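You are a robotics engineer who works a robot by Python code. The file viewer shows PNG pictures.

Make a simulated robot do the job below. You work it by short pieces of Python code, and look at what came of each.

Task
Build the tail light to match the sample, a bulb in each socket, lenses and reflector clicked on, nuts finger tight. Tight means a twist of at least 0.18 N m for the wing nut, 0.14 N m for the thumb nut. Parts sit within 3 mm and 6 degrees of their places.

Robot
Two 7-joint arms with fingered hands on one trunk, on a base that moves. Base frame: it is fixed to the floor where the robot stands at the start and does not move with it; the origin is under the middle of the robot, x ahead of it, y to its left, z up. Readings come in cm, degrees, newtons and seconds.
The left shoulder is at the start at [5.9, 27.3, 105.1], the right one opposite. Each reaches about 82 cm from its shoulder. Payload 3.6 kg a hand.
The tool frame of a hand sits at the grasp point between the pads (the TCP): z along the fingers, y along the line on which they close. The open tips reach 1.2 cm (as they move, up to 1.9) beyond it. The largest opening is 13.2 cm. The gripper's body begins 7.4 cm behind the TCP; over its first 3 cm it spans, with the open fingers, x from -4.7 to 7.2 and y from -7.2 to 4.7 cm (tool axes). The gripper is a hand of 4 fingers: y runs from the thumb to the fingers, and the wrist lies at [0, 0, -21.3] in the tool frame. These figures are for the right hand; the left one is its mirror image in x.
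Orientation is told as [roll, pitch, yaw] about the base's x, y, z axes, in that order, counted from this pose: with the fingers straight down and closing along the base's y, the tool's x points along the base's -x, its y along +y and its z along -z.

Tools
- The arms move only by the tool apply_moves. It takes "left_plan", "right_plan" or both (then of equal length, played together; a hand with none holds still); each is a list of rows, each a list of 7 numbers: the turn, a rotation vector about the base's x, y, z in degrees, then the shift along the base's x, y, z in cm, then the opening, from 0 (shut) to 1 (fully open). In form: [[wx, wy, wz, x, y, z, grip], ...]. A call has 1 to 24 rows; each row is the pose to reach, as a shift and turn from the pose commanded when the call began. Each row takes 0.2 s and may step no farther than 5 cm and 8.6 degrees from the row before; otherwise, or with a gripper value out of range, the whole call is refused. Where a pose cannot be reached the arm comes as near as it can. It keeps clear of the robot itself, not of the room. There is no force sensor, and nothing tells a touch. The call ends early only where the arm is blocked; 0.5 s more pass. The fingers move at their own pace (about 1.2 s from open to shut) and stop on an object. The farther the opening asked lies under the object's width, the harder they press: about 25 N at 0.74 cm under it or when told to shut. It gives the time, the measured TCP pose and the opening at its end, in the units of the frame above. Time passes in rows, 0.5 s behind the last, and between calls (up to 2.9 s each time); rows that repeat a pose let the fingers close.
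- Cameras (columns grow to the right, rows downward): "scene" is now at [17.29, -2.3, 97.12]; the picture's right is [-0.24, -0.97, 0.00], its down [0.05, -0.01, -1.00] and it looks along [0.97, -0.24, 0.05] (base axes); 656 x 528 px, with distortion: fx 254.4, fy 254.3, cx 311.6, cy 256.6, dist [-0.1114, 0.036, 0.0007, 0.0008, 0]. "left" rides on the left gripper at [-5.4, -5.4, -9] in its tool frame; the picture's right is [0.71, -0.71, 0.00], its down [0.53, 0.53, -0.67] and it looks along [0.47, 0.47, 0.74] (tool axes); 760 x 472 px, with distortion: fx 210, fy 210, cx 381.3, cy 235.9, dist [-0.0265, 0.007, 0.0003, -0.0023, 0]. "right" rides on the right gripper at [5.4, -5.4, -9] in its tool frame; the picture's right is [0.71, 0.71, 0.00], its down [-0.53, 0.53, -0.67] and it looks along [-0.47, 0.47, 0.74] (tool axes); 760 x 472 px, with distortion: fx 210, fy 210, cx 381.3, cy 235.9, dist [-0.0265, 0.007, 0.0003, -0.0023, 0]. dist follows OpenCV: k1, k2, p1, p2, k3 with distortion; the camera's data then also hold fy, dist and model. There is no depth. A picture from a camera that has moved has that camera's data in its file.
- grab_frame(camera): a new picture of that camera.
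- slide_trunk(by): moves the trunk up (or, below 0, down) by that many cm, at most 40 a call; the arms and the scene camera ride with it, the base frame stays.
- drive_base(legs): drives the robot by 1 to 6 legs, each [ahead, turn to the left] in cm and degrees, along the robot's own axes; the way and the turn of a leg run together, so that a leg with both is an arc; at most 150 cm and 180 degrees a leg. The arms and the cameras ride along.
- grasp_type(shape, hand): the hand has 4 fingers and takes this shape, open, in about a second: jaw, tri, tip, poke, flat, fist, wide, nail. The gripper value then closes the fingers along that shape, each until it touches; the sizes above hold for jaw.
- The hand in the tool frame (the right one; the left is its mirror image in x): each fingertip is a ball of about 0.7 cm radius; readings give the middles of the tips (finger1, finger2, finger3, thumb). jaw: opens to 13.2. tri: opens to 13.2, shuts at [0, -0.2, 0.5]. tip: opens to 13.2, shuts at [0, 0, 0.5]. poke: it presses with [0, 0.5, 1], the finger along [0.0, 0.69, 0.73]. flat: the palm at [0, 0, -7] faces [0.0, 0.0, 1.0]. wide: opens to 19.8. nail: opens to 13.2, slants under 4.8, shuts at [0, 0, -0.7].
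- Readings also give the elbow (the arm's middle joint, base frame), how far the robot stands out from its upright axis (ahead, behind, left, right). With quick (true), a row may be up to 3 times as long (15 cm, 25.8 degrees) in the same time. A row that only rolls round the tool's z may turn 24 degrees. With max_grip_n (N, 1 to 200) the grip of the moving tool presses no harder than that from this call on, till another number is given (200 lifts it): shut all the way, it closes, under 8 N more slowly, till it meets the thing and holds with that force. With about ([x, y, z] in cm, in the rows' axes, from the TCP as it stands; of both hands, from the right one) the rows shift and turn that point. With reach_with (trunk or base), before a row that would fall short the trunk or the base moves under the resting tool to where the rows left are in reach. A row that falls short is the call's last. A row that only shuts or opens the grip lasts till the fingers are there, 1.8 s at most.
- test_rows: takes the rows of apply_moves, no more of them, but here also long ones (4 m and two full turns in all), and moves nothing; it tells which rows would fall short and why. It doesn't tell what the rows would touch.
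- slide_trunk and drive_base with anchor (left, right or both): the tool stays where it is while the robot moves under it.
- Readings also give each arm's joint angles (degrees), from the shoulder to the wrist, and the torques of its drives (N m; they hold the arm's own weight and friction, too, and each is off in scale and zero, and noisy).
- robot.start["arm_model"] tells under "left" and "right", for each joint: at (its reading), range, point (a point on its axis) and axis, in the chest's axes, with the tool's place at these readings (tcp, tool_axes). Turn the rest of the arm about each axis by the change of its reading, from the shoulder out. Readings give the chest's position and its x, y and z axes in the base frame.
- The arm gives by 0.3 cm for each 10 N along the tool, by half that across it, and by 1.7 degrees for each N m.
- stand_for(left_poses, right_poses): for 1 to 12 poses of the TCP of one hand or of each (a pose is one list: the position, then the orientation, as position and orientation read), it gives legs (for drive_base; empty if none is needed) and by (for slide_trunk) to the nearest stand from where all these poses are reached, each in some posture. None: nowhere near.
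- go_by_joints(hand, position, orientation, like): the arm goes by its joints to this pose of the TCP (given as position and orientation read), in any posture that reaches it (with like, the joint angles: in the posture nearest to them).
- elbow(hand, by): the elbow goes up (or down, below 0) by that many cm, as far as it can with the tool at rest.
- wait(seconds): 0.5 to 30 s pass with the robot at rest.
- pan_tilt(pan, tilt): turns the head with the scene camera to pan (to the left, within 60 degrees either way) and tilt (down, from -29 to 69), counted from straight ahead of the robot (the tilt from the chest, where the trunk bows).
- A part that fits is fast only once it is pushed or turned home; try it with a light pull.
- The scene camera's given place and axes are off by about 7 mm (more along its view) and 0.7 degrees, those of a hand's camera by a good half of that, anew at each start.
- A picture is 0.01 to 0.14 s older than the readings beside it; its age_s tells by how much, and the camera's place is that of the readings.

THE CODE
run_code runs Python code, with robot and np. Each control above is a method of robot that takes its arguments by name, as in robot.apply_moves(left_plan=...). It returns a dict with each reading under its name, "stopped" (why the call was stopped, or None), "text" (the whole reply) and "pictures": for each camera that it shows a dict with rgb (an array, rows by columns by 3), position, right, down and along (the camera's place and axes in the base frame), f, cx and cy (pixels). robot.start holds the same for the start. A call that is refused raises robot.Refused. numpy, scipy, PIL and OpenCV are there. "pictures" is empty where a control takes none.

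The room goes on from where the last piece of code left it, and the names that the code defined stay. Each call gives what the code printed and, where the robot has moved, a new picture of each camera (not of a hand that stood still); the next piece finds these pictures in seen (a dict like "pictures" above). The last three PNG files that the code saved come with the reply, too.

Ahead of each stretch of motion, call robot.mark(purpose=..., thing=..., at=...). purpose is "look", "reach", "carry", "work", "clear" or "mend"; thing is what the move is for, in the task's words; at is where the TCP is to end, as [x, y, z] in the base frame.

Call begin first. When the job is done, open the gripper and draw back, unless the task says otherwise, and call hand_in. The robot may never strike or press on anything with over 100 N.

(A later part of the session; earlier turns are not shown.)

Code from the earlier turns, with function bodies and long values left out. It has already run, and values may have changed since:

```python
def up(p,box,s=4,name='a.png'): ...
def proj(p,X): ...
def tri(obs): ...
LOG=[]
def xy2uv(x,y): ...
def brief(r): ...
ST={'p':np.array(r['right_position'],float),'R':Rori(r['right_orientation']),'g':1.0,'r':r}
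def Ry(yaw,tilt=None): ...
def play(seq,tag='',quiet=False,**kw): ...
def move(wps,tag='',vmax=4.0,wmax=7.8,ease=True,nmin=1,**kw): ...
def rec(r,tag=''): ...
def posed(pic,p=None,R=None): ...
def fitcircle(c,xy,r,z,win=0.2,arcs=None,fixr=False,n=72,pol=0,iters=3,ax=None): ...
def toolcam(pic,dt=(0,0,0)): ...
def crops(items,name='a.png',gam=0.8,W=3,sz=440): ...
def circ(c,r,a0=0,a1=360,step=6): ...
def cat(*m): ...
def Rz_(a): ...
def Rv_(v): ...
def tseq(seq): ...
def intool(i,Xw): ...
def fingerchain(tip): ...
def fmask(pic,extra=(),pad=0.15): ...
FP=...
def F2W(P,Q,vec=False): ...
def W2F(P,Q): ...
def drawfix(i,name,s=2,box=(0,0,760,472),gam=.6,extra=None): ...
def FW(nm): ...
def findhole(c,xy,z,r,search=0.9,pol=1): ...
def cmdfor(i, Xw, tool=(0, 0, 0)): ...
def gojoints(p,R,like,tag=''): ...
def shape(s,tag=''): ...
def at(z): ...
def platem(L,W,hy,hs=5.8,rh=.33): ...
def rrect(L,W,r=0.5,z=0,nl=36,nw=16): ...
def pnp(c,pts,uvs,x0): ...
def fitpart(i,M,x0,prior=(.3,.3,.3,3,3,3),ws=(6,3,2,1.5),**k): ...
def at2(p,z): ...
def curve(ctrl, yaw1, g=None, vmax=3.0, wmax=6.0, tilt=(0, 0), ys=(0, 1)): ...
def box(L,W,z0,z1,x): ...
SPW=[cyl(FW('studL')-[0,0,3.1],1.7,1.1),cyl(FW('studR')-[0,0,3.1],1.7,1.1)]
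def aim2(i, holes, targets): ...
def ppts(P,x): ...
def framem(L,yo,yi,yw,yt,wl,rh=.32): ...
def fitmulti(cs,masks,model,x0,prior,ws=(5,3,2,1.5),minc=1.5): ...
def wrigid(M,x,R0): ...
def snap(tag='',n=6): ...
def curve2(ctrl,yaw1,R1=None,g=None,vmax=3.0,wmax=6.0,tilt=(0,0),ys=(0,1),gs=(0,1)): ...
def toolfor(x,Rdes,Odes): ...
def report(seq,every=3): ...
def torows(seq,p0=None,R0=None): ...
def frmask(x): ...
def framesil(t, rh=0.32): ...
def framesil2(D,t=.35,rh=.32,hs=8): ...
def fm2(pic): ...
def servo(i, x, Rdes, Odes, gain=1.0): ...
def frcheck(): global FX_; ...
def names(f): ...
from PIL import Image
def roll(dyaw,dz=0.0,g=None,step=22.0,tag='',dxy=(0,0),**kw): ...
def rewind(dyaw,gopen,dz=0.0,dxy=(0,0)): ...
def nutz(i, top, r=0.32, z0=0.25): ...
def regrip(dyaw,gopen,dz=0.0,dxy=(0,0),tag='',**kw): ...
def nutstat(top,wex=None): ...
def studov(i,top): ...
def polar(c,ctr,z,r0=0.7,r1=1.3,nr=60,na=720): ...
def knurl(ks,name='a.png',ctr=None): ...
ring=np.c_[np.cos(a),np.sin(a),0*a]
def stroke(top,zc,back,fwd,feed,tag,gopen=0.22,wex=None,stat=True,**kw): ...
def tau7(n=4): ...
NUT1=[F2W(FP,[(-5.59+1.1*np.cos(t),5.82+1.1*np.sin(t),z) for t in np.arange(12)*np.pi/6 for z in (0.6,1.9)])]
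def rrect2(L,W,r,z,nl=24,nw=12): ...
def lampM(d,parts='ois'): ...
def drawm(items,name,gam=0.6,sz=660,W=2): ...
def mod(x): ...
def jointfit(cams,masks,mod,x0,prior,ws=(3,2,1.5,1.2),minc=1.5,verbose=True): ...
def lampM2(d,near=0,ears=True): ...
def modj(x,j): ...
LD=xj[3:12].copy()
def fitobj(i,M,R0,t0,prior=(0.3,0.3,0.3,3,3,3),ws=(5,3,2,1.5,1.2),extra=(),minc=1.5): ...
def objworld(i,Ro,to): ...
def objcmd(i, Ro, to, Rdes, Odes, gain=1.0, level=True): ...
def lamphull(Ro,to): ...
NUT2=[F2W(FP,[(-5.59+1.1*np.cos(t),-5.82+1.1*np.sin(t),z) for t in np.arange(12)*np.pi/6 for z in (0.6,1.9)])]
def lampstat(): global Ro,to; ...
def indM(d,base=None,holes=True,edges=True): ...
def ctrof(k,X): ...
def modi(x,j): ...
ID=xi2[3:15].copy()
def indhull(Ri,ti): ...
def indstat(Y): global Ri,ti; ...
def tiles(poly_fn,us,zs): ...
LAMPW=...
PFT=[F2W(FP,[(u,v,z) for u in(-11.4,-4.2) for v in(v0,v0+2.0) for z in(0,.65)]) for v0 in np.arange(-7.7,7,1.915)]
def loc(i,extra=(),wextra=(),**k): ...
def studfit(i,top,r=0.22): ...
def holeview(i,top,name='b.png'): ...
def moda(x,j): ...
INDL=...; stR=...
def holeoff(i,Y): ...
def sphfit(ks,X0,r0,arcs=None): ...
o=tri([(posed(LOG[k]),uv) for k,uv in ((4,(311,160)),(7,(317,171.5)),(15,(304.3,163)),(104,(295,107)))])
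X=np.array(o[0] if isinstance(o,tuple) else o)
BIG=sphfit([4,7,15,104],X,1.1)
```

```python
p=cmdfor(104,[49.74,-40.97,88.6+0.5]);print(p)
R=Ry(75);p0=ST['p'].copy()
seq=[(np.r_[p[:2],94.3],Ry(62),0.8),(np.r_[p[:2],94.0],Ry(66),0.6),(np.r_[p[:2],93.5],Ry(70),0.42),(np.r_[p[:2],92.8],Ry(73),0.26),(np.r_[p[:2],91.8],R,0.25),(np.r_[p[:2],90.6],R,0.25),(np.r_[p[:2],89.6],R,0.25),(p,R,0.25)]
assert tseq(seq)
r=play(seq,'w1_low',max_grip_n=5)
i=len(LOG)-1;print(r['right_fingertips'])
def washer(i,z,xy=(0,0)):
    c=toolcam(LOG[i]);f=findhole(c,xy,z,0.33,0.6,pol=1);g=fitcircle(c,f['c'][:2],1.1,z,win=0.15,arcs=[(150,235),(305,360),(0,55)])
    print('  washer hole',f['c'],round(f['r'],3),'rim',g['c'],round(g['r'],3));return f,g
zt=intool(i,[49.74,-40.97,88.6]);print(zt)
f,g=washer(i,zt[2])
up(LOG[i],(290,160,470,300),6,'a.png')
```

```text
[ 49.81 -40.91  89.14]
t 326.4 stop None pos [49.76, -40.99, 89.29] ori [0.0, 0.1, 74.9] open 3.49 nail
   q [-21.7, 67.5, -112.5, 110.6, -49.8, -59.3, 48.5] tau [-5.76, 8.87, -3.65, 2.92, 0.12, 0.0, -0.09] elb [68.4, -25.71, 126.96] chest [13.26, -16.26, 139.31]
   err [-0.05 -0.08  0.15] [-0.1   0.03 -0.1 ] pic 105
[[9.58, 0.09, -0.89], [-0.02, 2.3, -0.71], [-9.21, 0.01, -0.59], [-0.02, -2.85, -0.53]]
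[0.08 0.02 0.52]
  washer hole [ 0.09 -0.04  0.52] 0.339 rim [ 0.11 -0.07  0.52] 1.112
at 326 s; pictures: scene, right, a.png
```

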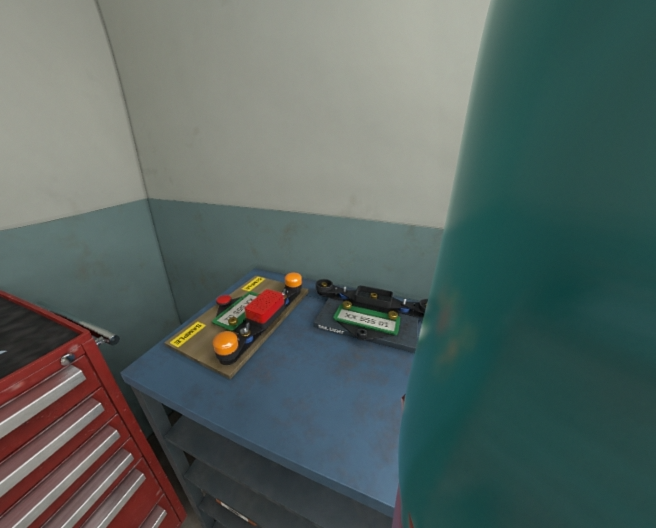

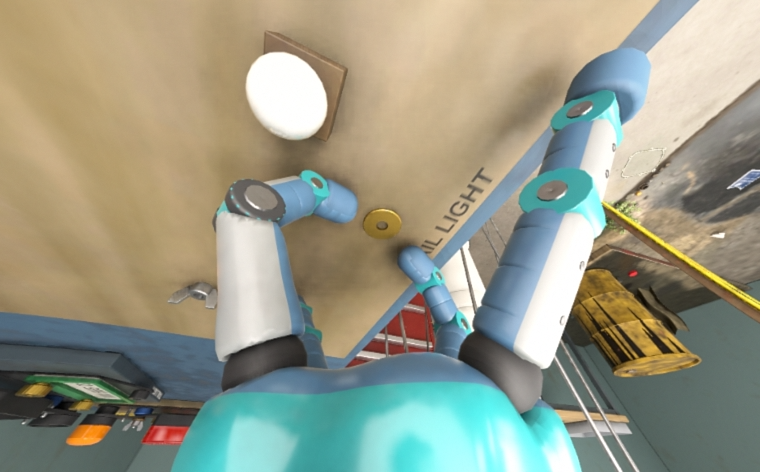

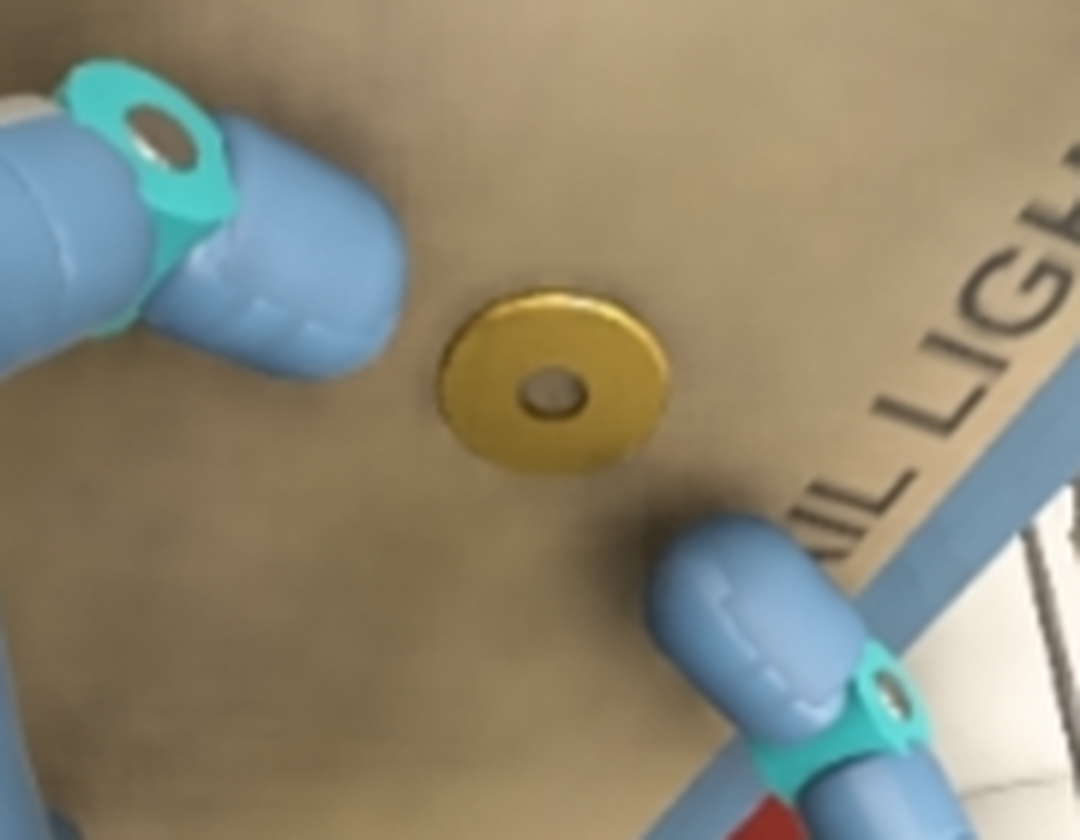

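```python
R=ST['R'].copy();p=ST['p']+R@np.array([0.08,-0.08,0]);p[2]=88.46
seq=[(np.r_[p[:2],88.8],R,0.245),(p,R,0.245),(p.copy(),R,0.0)]
r=play(seq,'w1_pinch',max_grip_n=5)
i=len(LOG)-1;print(r['right_fingertips'])
f,g=washer(i,0.05)
up(LOG[i],(290,160,470,300),6,'a.png')
```

```text
t 327.8 stop None pos [49.86, -40.95, 88.73] ori [0.0, 0.1, 74.9] open 2.12 nail
   q [-21.7, 66.9, -112.1, 109.3, -49.6, -58.7, 48.9] tau [-5.56, 8.13, -3.3, 2.56, -0.04, -0.04, -0.03] elb [68.22, -25.75, 126.73] chest [13.25, -16.24, 139.31]
   err [-0.    0.05  0.27] [-0.1   0.03 -0.1 ] pic 106
[[9.61, 0.06, -1.03], [0.0, 1.7, -0.72], [-9.58, 0.02, -0.94], [-0.03, -1.72, -0.66]]
  washer hole [0.   0.2  0.05] 0.346 rim [0.03 0.17 0.05] 1.124
at 328 s; pictures: scene, right, a.png
```

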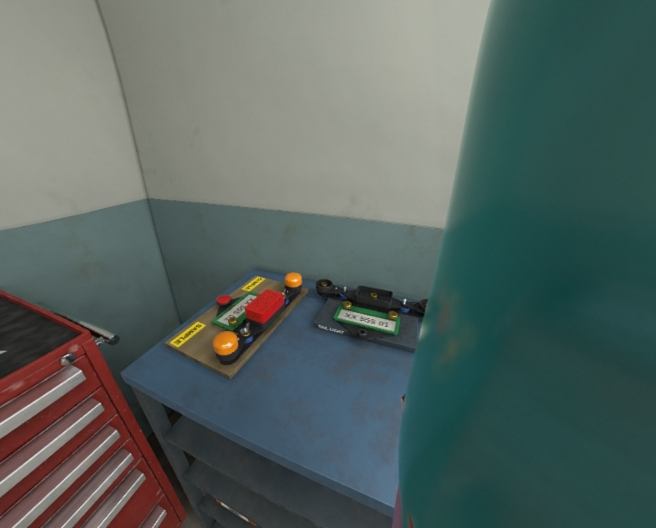

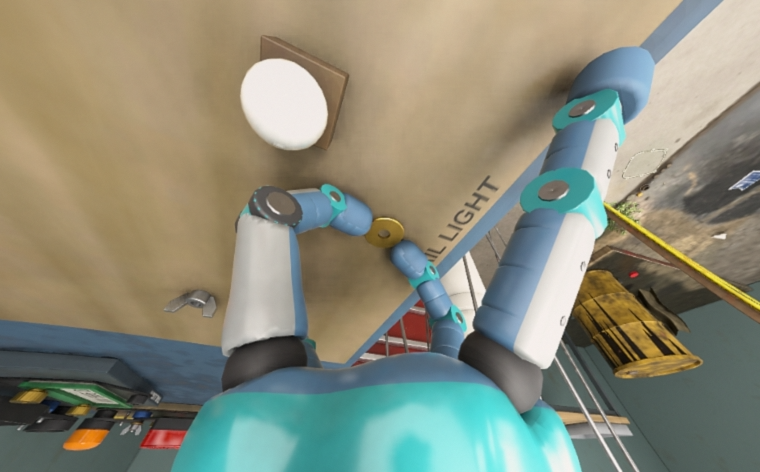

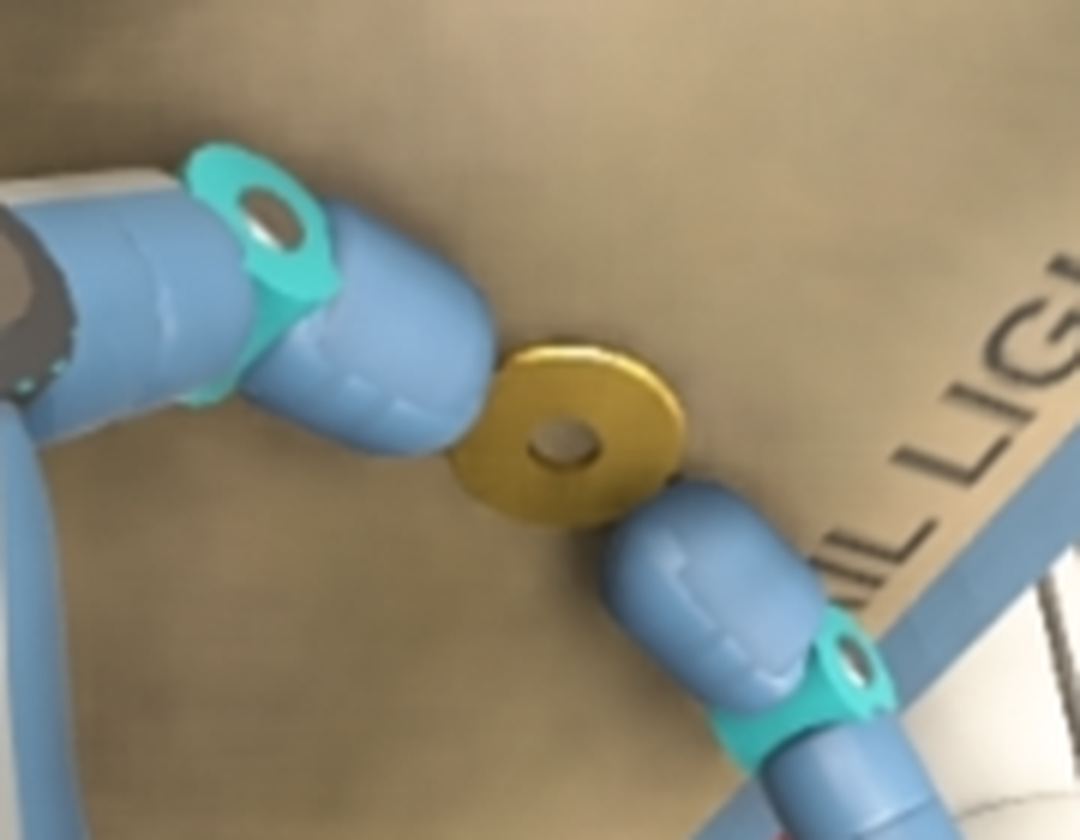

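```python
r=robot.wait(seconds=0.6);rec(r,'w1_pinch2');brief(r)
i=len(LOG)-1;print(i,r['right_fingertips'])
f,g=washer(i,0.0)
up(LOG[i],(290,160,470,300),6,'a.png')
```

```text
t 328.4 stop None pos [49.85, -40.95, 88.73] ori [0.0, 0.1, 74.9] open 1.73 nail
   q [-21.7, 66.9, -112.1, 109.3, -49.6, -58.6, 48.9] tau [-5.43, 7.82, -3.25, 2.14, 0.17, 0.0, 0.0] elb [68.22, -25.75, 126.73] chest [13.25, -16.25, 139.3]
107 [[9.41, -0.05, -0.65], [-0.01, 1.52, -0.7], [-9.41, 0.04, -0.86], [0.05, -1.54, -0.68]]
  washer hole [0.04 0.04 0.  ] 0.347 rim [0.07 0.   0.  ] 1.123
at 328 s; pictures: scene, right, a.png
```

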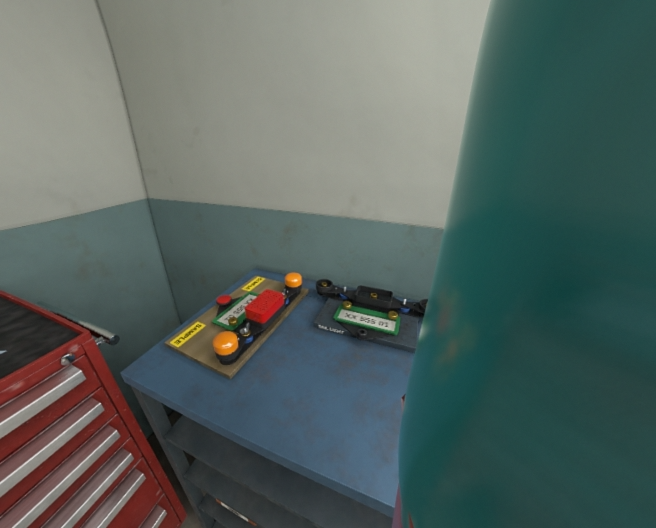

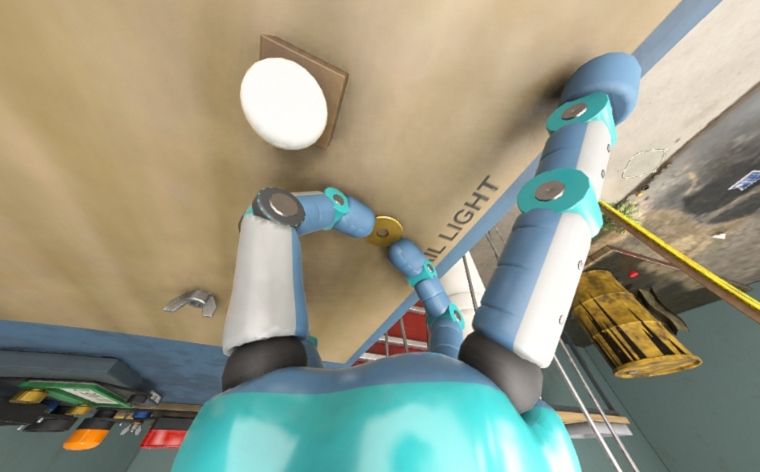

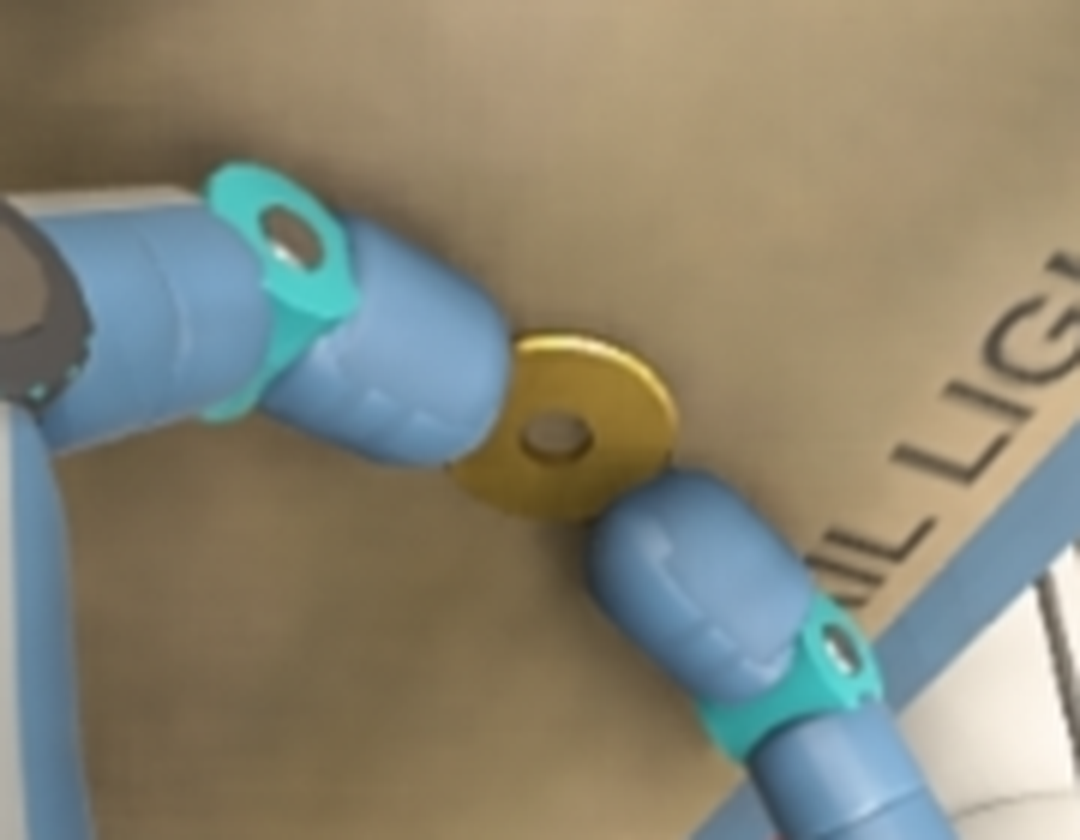

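```python
p0=ST['p'].copy();R=ST['R'].copy()
robot.mark(purpose='carry',thing='first washer',at=[81.1,0.5,92.2])
r=play([(p0+[0,0,dz],R,0.0) for dz in (0.3,1.0,1.8,2.6,3.4)],'w1_lift',max_grip_n=4)
i=len(LOG)-1;print(r['right_fingertips'])
WM=cat(circ((0,0,0),0.34,0,360,15),circ((0,0,0),1.11,0,360,6))
def washpose(i,x0=None):
    c=toolcam(LOG[i])
    def md(x,j):
        R=Rv_([x[3],x[4],0]);return WM[0]@R.T+x[:3],WM[1]@R.T
    m=fmask(LOG[i],pad=-0.05)
    x,sd=jointfit([c],[m],md,np.array([0.04,0.02,0,0,0]) if x0 is None else x0,[0.3,0.1,0.1,10,20],ws=(5,3,2,1.5))
    print('  washer',x.round(3),'sd',sd.round(2))
    crops([(LOG[i],(381,228),40,[proj(c,md(x,0)[0])])],'a.png',W=1,sz=700,gam=0.8)
    return x
xw=washpose(i)
```

```text
t 329.8 stop None pos [49.88, -41.05, 92.01] ori [0.0, 0.1, 74.9] open 1.6 nail
   q [-23.4, 71.0, -113.0, 115.2, -52.1, -61.2, 47.4] tau [-6.65, 8.56, -3.98, 2.34, -0.03, -0.06, 0.01] elb [69.02, -25.9, 128.47] chest [13.25, -16.25, 139.31]
   err [ 0.02 -0.05  0.15] [-0.1   0.03 -0.1 ] pic 108
[[8.45, 0.06, -0.03], [-0.01, 1.52, -0.7], [-8.34, 0.0, 0.04], [0.05, -1.54, -0.68]]
  mad/inl/n [(0.14, 0.89, 62)]
  washer [-0.06  0.12  0.16  1.23  2.77] sd [0.06 0.06 0.09 0.85 0.8 ]
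at 330 s; pictures: scene, right, a.png
```

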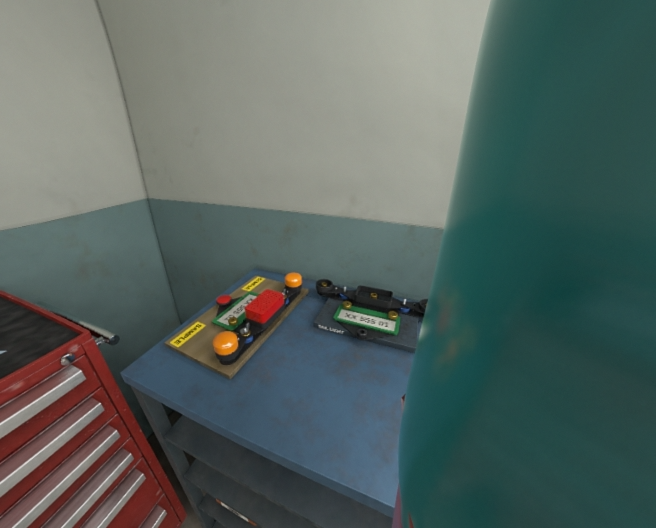

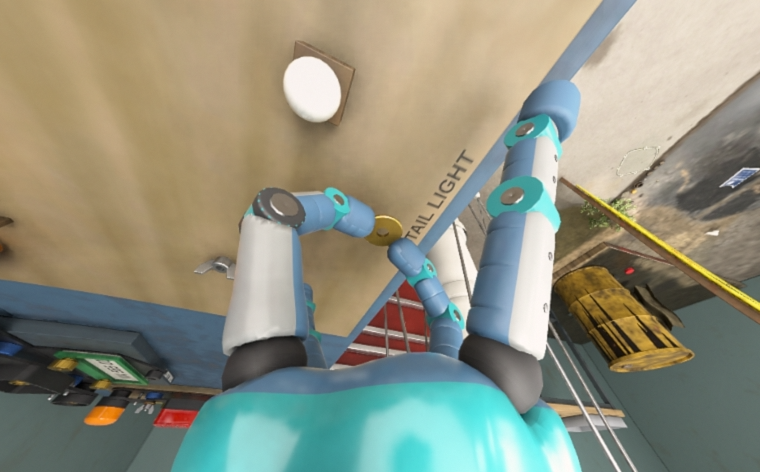

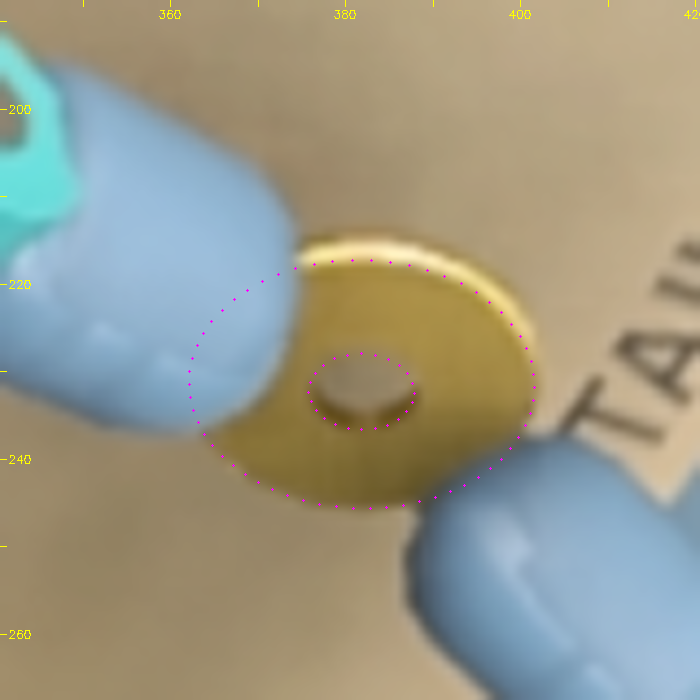

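```python
p0=ST['p'].copy();R0=ST['R'].copy()
p1=stR+np.array([0,0,1.35]);R1=Ry(58)
s2=curve2([p0+np.array([1,2,6]),np.array([58,-18,98]),np.array([72,-1,99]),p1+np.array([0,0,3.5]),p1],58-75,R1=R1,g=0.0,vmax=3.2,wmax=6,ys=(0.1,0.8))
report(s2,3)
def idlev(s): return [ (round(float(xy2uv(*(s[0]+s[1]@np.array([sx*10.3,0,0]))[:2])[1]),1)) for sx in (-1,1)]
print(idlev(s2[-1]),[s[0].round(1).tolist() for s in s2[-5:]])
assert tseq(s2) and len(s2)<=24
r=play(s2,'w1_over')
i=len(LOG)-1;print(r['right_fingertips'])
INDR=[F2W(FP,[(2.45*np.cos(t),-14+2.45*np.sin(t),z) for t in np.arange(12)*np.pi/6 for z in(1.3,3.0)]),F2W(FP,[(u,-v,z) for u,v in((-2.4,13.4),(2.4,13.4),(-0.85,7.1),(0.85,7.1)) for z in(1.3,1.8)])]
WEX=SPW+PFT+NUT1+NUT2+LAMPW+INDL+INDR
loc(i,wextra=WEX);drawfix(i,'b.png',s=2)
xw=washpose(i);print(intool(i,stR))
```

```text
rows 19 test True maxstep [ 5.  5.  2.  9. 20.  5. 17.] wall [45.4 48.2] ikerr 0.01
[[ -23.   73. -113.  118.  -52.  -61.   47.    0.   70.  -25.  130.]
 [ -13.   88. -113.  131.  -46.  -53.   45.    0.   72.  -21.  136.]
 [  -1.  101. -109.  136.  -32.  -39.   41.    0.   73.  -17.  143.]
 [  13.  109. -105.  132.   -5.  -24.   25.    0.   72.  -16.  147.]
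 [  23.  110. -101.  122.   47.  -17.  -18.    0.   72.  -15.  147.]
 [  30.  105.  -98.  104.   97.  -21.  -61.    0.   72.  -13.  145.]
 [  29.   95.  -95.   83.  120.  -26.  -84.    0.   73.  -11.  141.]]
[48.6, 35.9] [[73.1, -4.7, 97.7], [75.5, -2.7, 97.3], [78.0, -0.9, 96.8], [80.5, 0.3, 95.5], [81.1, 0.5, 94.2]]
t 334.1 stop None pos [81.22, 0.22, 94.44] ori [-0.1, 0.0, 58.1] open 1.63 nail
   q [26.5, 96.7, -92.3, 84.7, 119.0, -26.7, -83.5] tau [3.83, 13.67, 1.83, -1.12, -0.07, 0.0, 0.01] elb [72.73, -11.25, 140.74] chest [13.15, -16.34, 139.03]
   err [ 0.11 -0.28  0.28] [-0.05 -0.08  0.1 ] pic 109
[[8.45, 0.06, -0.03], [-0.05, 1.4, -0.72], [-8.34, 0.0, 0.04], [0.05, -1.54, -0.68]]
 pic 109 w1_over [-0.05  0.02 -0.01 -0.09 -0.03  0.02] sd [0.02 0.02 0.04] 42 mad 0.21
  mad/inl/n [(0.17, 0.73, 62)]
  washer [ 0.07  0.05  0.09  2.38 -2.96] sd [0.04 0.04 0.06 0.91 0.77]
[-0.08  0.06  1.33]
at 334 s; pictures: scene, right, b.png, a.png
```

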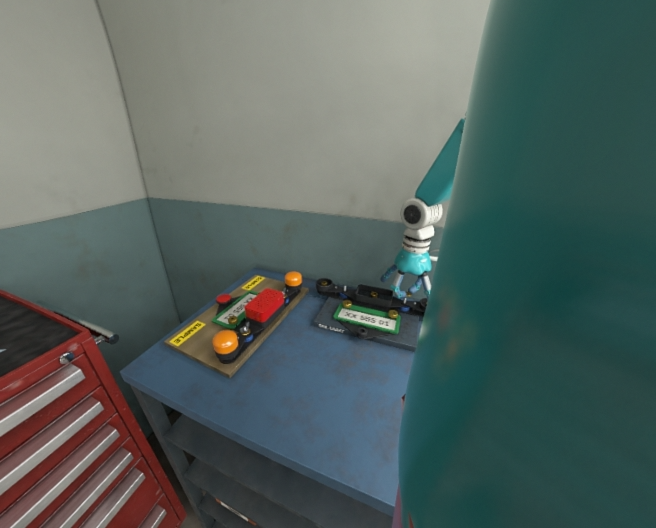

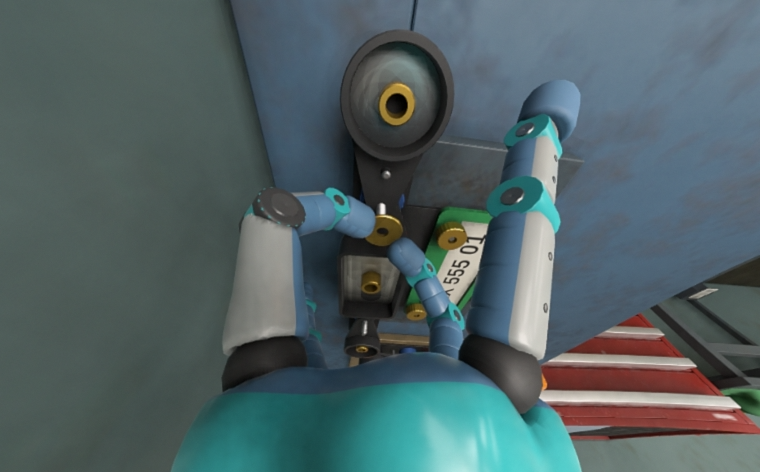

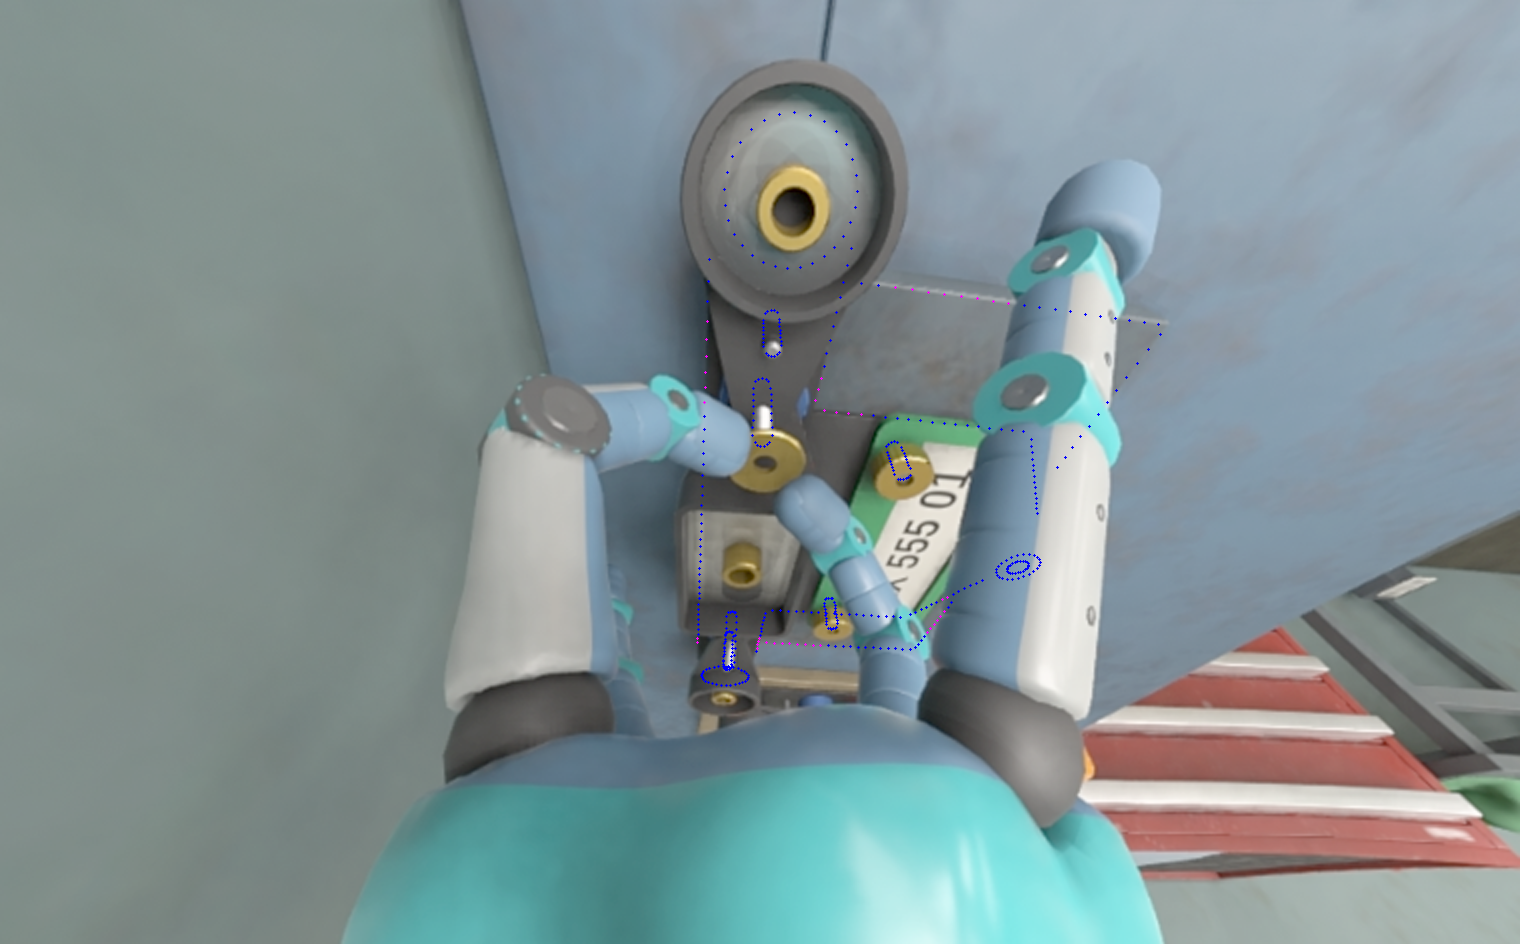

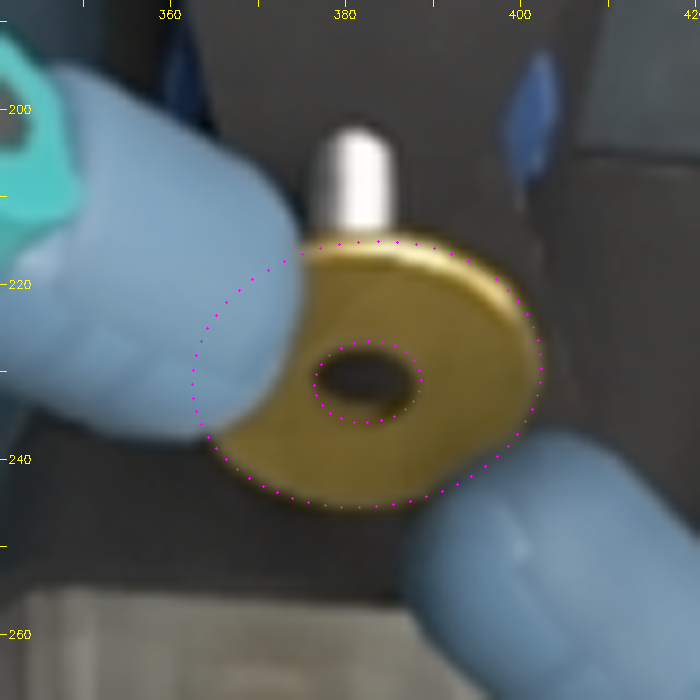

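```python
def tr(M,R,t): return (M[0]@R.T+t,M[1]@R.T)
RF=Rz_(6.22);OF=F2W(FP,[(0,0,0)])[0]
CUP=cat(circ((0,0,ID[1]),ID[0],0,360,7.5),circ((0,0,ID[1]),ID[0]-ID[2],0,360,7.5),circ((0,0,ID[3]),ID[5],0,360,20))
LM0=lampM2(LD,near=0,ears=False)
LMK={'A':[CUP,np.array([0.02,-13.965,1.32])],'B':[CUP,np.array([-0.03,13.98,1.36])],'L':[tr(LM0,Rz_(90),np.zeros(3)),np.array([0.0,0.0,1.08])],
     'N1':[cat(circ((0,0,0),0.33,0,360,20),circ((0,0,-0.03),1.05,0,360,15)),np.array([-5.59,5.82,1.82])],'N2':[cat(circ((0,0,0),0.33,0,360,20),circ((0,0,-0.03),1.05,0,360,15)),np.array([-5.59,-5.82,1.82])]}
def lmfit(i,k,extra=()):
    c=posed(LOG[i]);M,t=LMK[k]
    x,sd=jointfit([c],[fmask(LOG[i],extra)],lambda x,j:tr(M,RF,OF+RF@x),t,[0.2,0.2,0.1],ws=(3,2,1.5),verbose=False)
    return x,sd
WH=[np.array([(1.2*np.cos(t),1.2*np.sin(t),z) for t in np.arange(12)*np.pi/6 for z in(-0.1,0.25)])]
for i,kk in ((109,'A L N1 N2 B'),(103,'A N2'),(94,'B N1'),(87,'L N1 N2')):
    for k in kk.split():
        x,sd=lmfit(i,k,WH if i==109 else ());print(i,k,x.round(3),sd.round(3))
c=posed(LOG[109]);pin=np.array(FW('pinR'))
crops([(LOG[109],proj(c,pin).ravel(),14,[studov(109,pin)]),(LOG[109],(381,212),16,[proj(c,stR[None]-[0,0,z]+0.3*ring) for z in (0.6,1.4)])],'a.png',W=2,sz=500)
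```

```text
109 A [  0.02 -13.97   1.42] [0.   0.   0.01]
109 L [-0.02 -0.03  1.17] [0.01 0.02 0.02]
109 N1 [-5.59  5.93  1.87] [0.06 0.21 0.11]
109 N2 [-5.46 -6.    2.12] [0.05 0.08 0.09]
Traceback (most recent call last):
  File "code181", line 9, in lmfit
    x,sd=jointfit([c],[fmask(LOG[i],extra)],lambda x,j:tr(M,RF,OF+RF@x),t,[0.2,0.2,0.1],ws=(3,2,1.5),verbose=False)
         ~~~~~~~~^^^^^^^^^^^^^^^^^^^^^^^^^^^^^^^^^^^^^^^^^^^^^^^^^^^^^^^^^^^^^^^^^^^^^^^^^^^^^^^^^^^^^^^^^^^^^^^^^^
  File "code143", line 13, in jointfit
    s=least_squares(fun,x,loss='cauchy',f_scale=0.3,x_scale=prior);x=s.x
  File "code143", line 10, in fun
    E,n,ok,_=Es[j];o.append(((proj(c,mod(x,j)[0][ok])-E[ok])*n[ok]).sum(1))
                              ~~~~^^^^^^^^^^^^^^^^^^^
  File "code2", line 20, in proj
    uv=uv.reshape(-1,2)
       ^^^^^^^^^^
AttributeError: 'NoneType' object has no attribute 'reshape'
at 334 s; pictures: none, as the robot has not moved
```

```python
_proj0=proj
def proj(p,X):
    X=np.array(X,float)
    if X.size==0: return np.zeros((0,2))
    return _proj0(p,X)
def loc2(i,keys,extra=()):
    # bracket fit first, then a shift from the mounted parts
    loc(i,extra=extra,wextra=WEX)
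    c=posed(LOG[i]);m=fmask(LOG[i],extra)
    M=cat(*[tr(LMK[k][0],RF,OF+RF@LMK[k][1]) for k in keys])
    x,sd=jointfit([c],[m],lambda x,j:(M[0]-x,M[1]),np.zeros(3),[0.04,0.04,0.06],ws=(3,2,1.5),verbose=False)
    LOG[i]['ep']=LOG[i]['ep']+x;print('  loc2 shift',x.round(3),'sd',sd.round(3),'ep-cmd',(LOG[i]['ep']-LOG[i]['cp0']).round(2))
loc2(109,['A','L'],WH);print(intool(109,stR))
pc=cmdfor(109,stR,tool=(0.08,0.0,0.4));R=ST['R']
r=move([(pc,R,0.0)],'w1_near',vmax=0.45)
i=len(LOG)-1
loc2(i,['A','L'],WH);print(intool(i,stR));xw=washpose(i)
c=posed(LOG[i])
crops([(LOG[i],(381,222),24,[proj(c,stR[None]-[0,0,z]+0.3*ring) for z in (0.1,1.35)])],'b.png',W=1,sz=700)
```

```text
pic 109 w1_over [-0.04  0.02 -0.01 -0.09 -0.03  0.02] sd [0.02 0.02 0.04] 42 mad 0.20
  loc2 shift [ 0.01  0.   -0.07] sd [0.   0.   0.01] ep-cmd [ 0.02 -0.1  -0.08]
[-0.08  0.07  1.27]
t 335.0 stop None pos [81.13, 0.55, 93.41] ori [-0.3, 0.0, 58.0] open 1.63 nail
   q [26.2, 95.2, -92.1, 83.2, 118.9, -26.5, -83.4] tau [3.25, 12.65, 2.28, -1.56, 0.05, -0.15, -0.06] elb [72.85, -10.97, 140.08] chest [13.16, -16.3, 139.03]
   err [-0.01 -0.12  0.12] [-0.16 -0.25  0.  ] pic 110
 pic 110 w1_near [-0.05  0.01  0.09  0.    0.04  0.08] sd [0.02 0.02 0.05] 30 mad 0.18
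  loc2 shift [-0.01  0.01 -0.1 ] sd [0.   0.   0.01] ep-cmd [-0.01 -0.   -0.06]
[ 0.15 -0.07  0.43]
  mad/inl/n [(0.25, 0.7, 61)]
  washer [ 0.09  0.03  0.04  3.6  -2.25] sd [0.03 0.04 0.06 1.1  0.93]
at 335 s; pictures: scene, right, a.png, b.png
```

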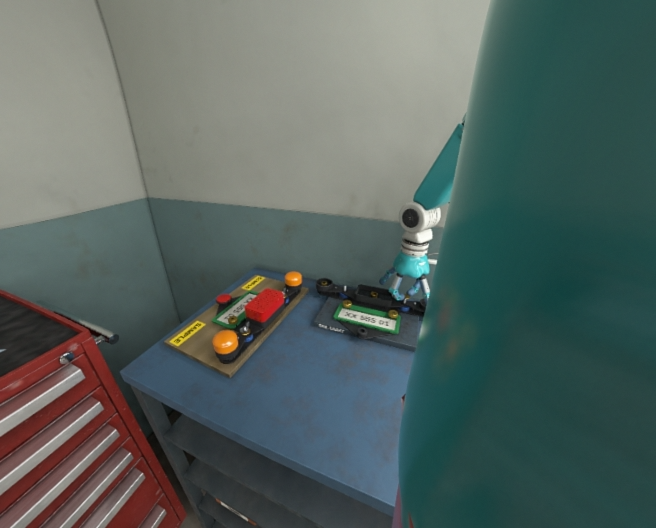

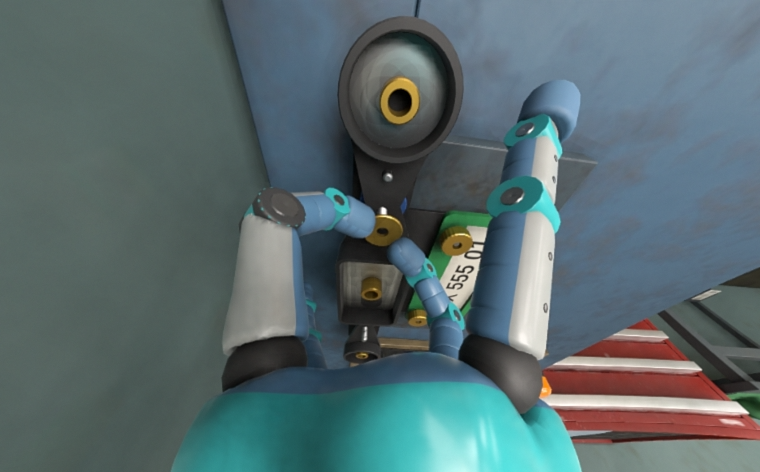

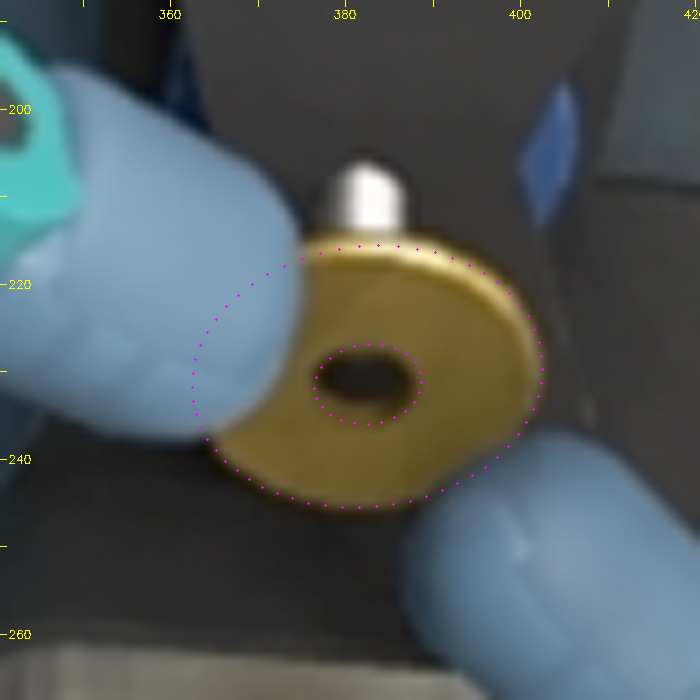

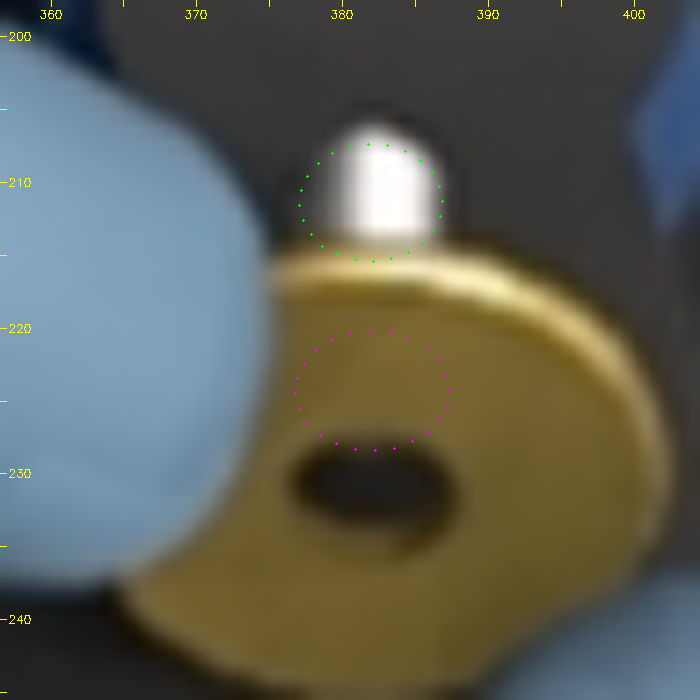

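```python
R=ST['R'];p=ST['p']+R@np.array([0.06,-0.04,0])
r=play([(p+[0,0,dz],R,0.0) for dz in (-0.1,-0.28,-0.5,-0.7)],'w1_in')
i=len(LOG)-1
loc2(i,['A','L'],WH);print(intool(i,stR),r['right_fingertips'])
c=posed(LOG[i])
crops([(LOG[i],(381,228),30,[proj(c,stR[None]+0.22*ring)])],'b.png',W=1,sz=700)
```

```text
t 336.0 stop None pos [81.19, 0.5, 92.68] ori [-0.3, 0.0, 58.0] open 1.63 nail
   q [25.6, 94.0, -91.9, 81.9, 119.4, -26.2, -83.9] tau [3.3, 12.95, 2.25, -1.47, 0.04, -0.05, -0.06] elb [72.48, -10.95, 139.33] chest [13.17, -16.3, 139.03]
   err [ 0.05 -0.1   0.09] [-0.16 -0.25  0.  ] pic 111
 pic 111 w1_in [-0.01  0.08  0.08  0.    0.01  0.01] sd [0.02 0.02 0.05] 19 mad 0.22
  loc2 shift [ 0.    0.01 -0.09] sd [0. 0. 0.] ep-cmd [ 0.04  0.09 -0.07]
[ 0.19 -0.05 -0.29] [[8.45, 0.06, -0.03], [-0.05, 1.4, -0.72], [-8.34, 0.0, 0.04], [0.05, -1.54, -0.68]]
at 336 s; pictures: scene, right, b.png
```

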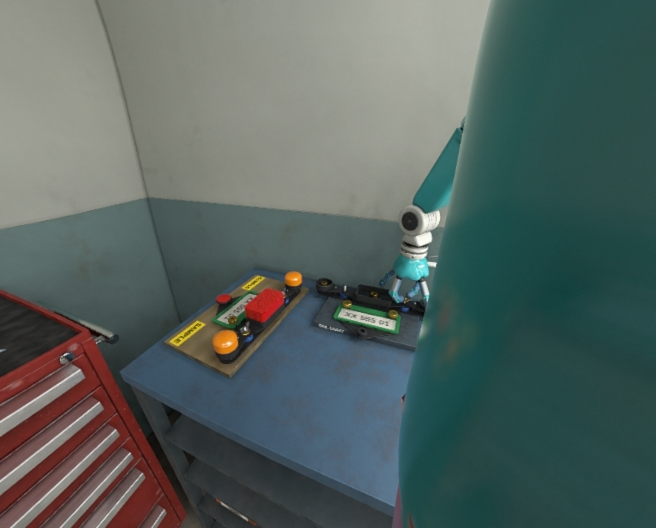

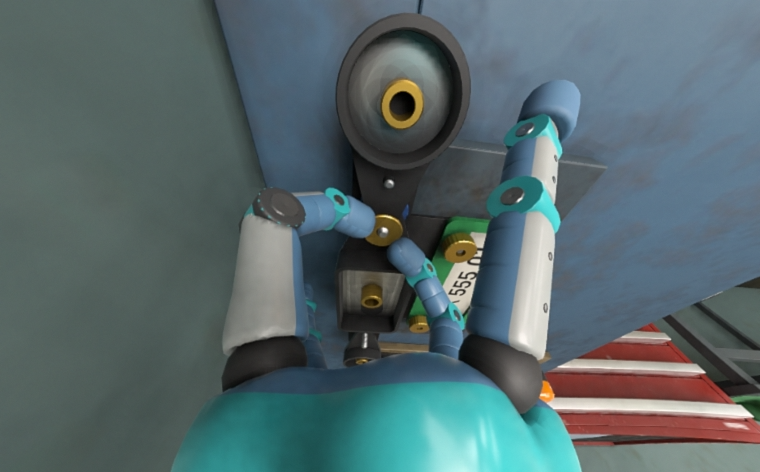

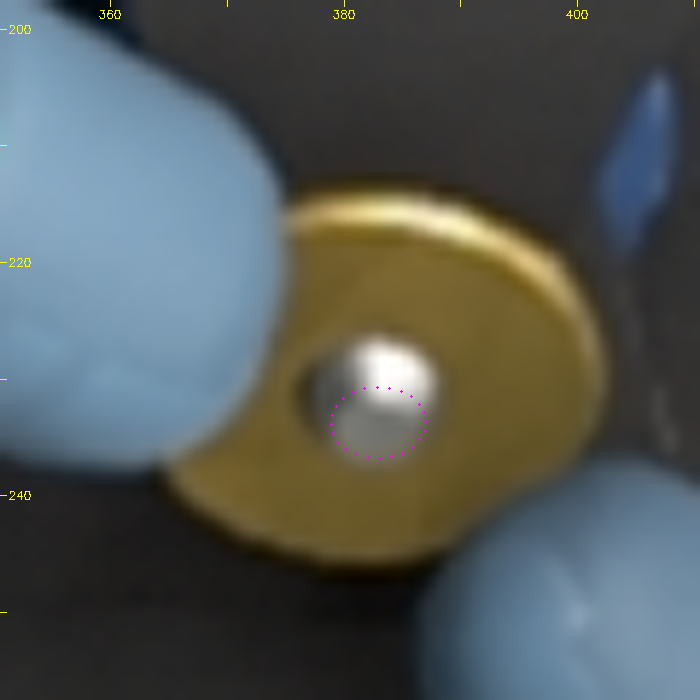

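```python
R=ST['R'];p=ST['p']+R@np.array([0.07,-0.02,0])
r=play([(p+[0,0,dz],R,0.0) for dz in (-0.25,-0.55,-0.78)],'w1_down')
i=len(LOG)-1
p0=ST['p'].copy()
robot.mark(purpose='clear',thing='first washer',at=[float(v) for v in p0+[0,0,2.8]])
r=play([(p0.copy(),R,0.25),(p0+[0,0,0.4],R,0.25),(p0+[0,0,1.4],R,0.25),(p0+[0,0,2.8],R,0.25)],'w1_rel')
j=len(LOG)-1
crops([(LOG[i],(381,228),40),(LOG[j],(381,200),40)],'b.png',W=2,sz=600)
loc2(j,['A','L']);c=posed(LOG[j])
g=fitcircle(c,stR[:2],1.1,89.69+1.9,win=0.2);print(W2F(FP,np.array(g['c'])[None]),g['r'])
```

```text
t 336.9 stop None pos [81.06, 0.6, 91.92] ori [-0.3, 0.1, 58.0] open 1.63 nail
   q [25.1, 92.6, -91.7, 80.6, 119.5, -25.8, -84.1] tau [3.34, 13.0, 2.04, -1.34, -0.09, -0.02, 0.02] elb [72.71, -10.63, 138.68] chest [13.17, -16.3, 139.03]
   err [-0.06  0.07  0.11] [-0.24 -0.2   0.  ] pic 112
t 339.0 stop None pos [81.09, 0.6, 94.76] ori [-0.4, 0.0, 58.0] open 3.28 nail
   q [26.3, 97.3, -91.2, 85.2, 117.9, -27.4, -82.4] tau [3.4, 12.49, 2.44, -1.68, 0.09, -0.13, -0.08] elb [72.7, -11.48, 140.98] chest [13.14, -16.32, 139.03]
   err [-0.03  0.07  0.15] [-0.21 -0.34  0.  ] pic 113
 pic 113 w1_rel [-0.06  0.06 -0.   -0.05 -0.04  0.03] sd [0.02 0.02 0.04] 56 mad 0.13
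  loc2 shift [ 0.02 -0.01 -0.02] sd [0.   0.   0.01] ep-cmd [-0.    0.11 -0.1 ]
[[-0.04 -7.98  1.9 ]] 1.0998322908457228
at 339 s; pictures: scene, right, b.png
```

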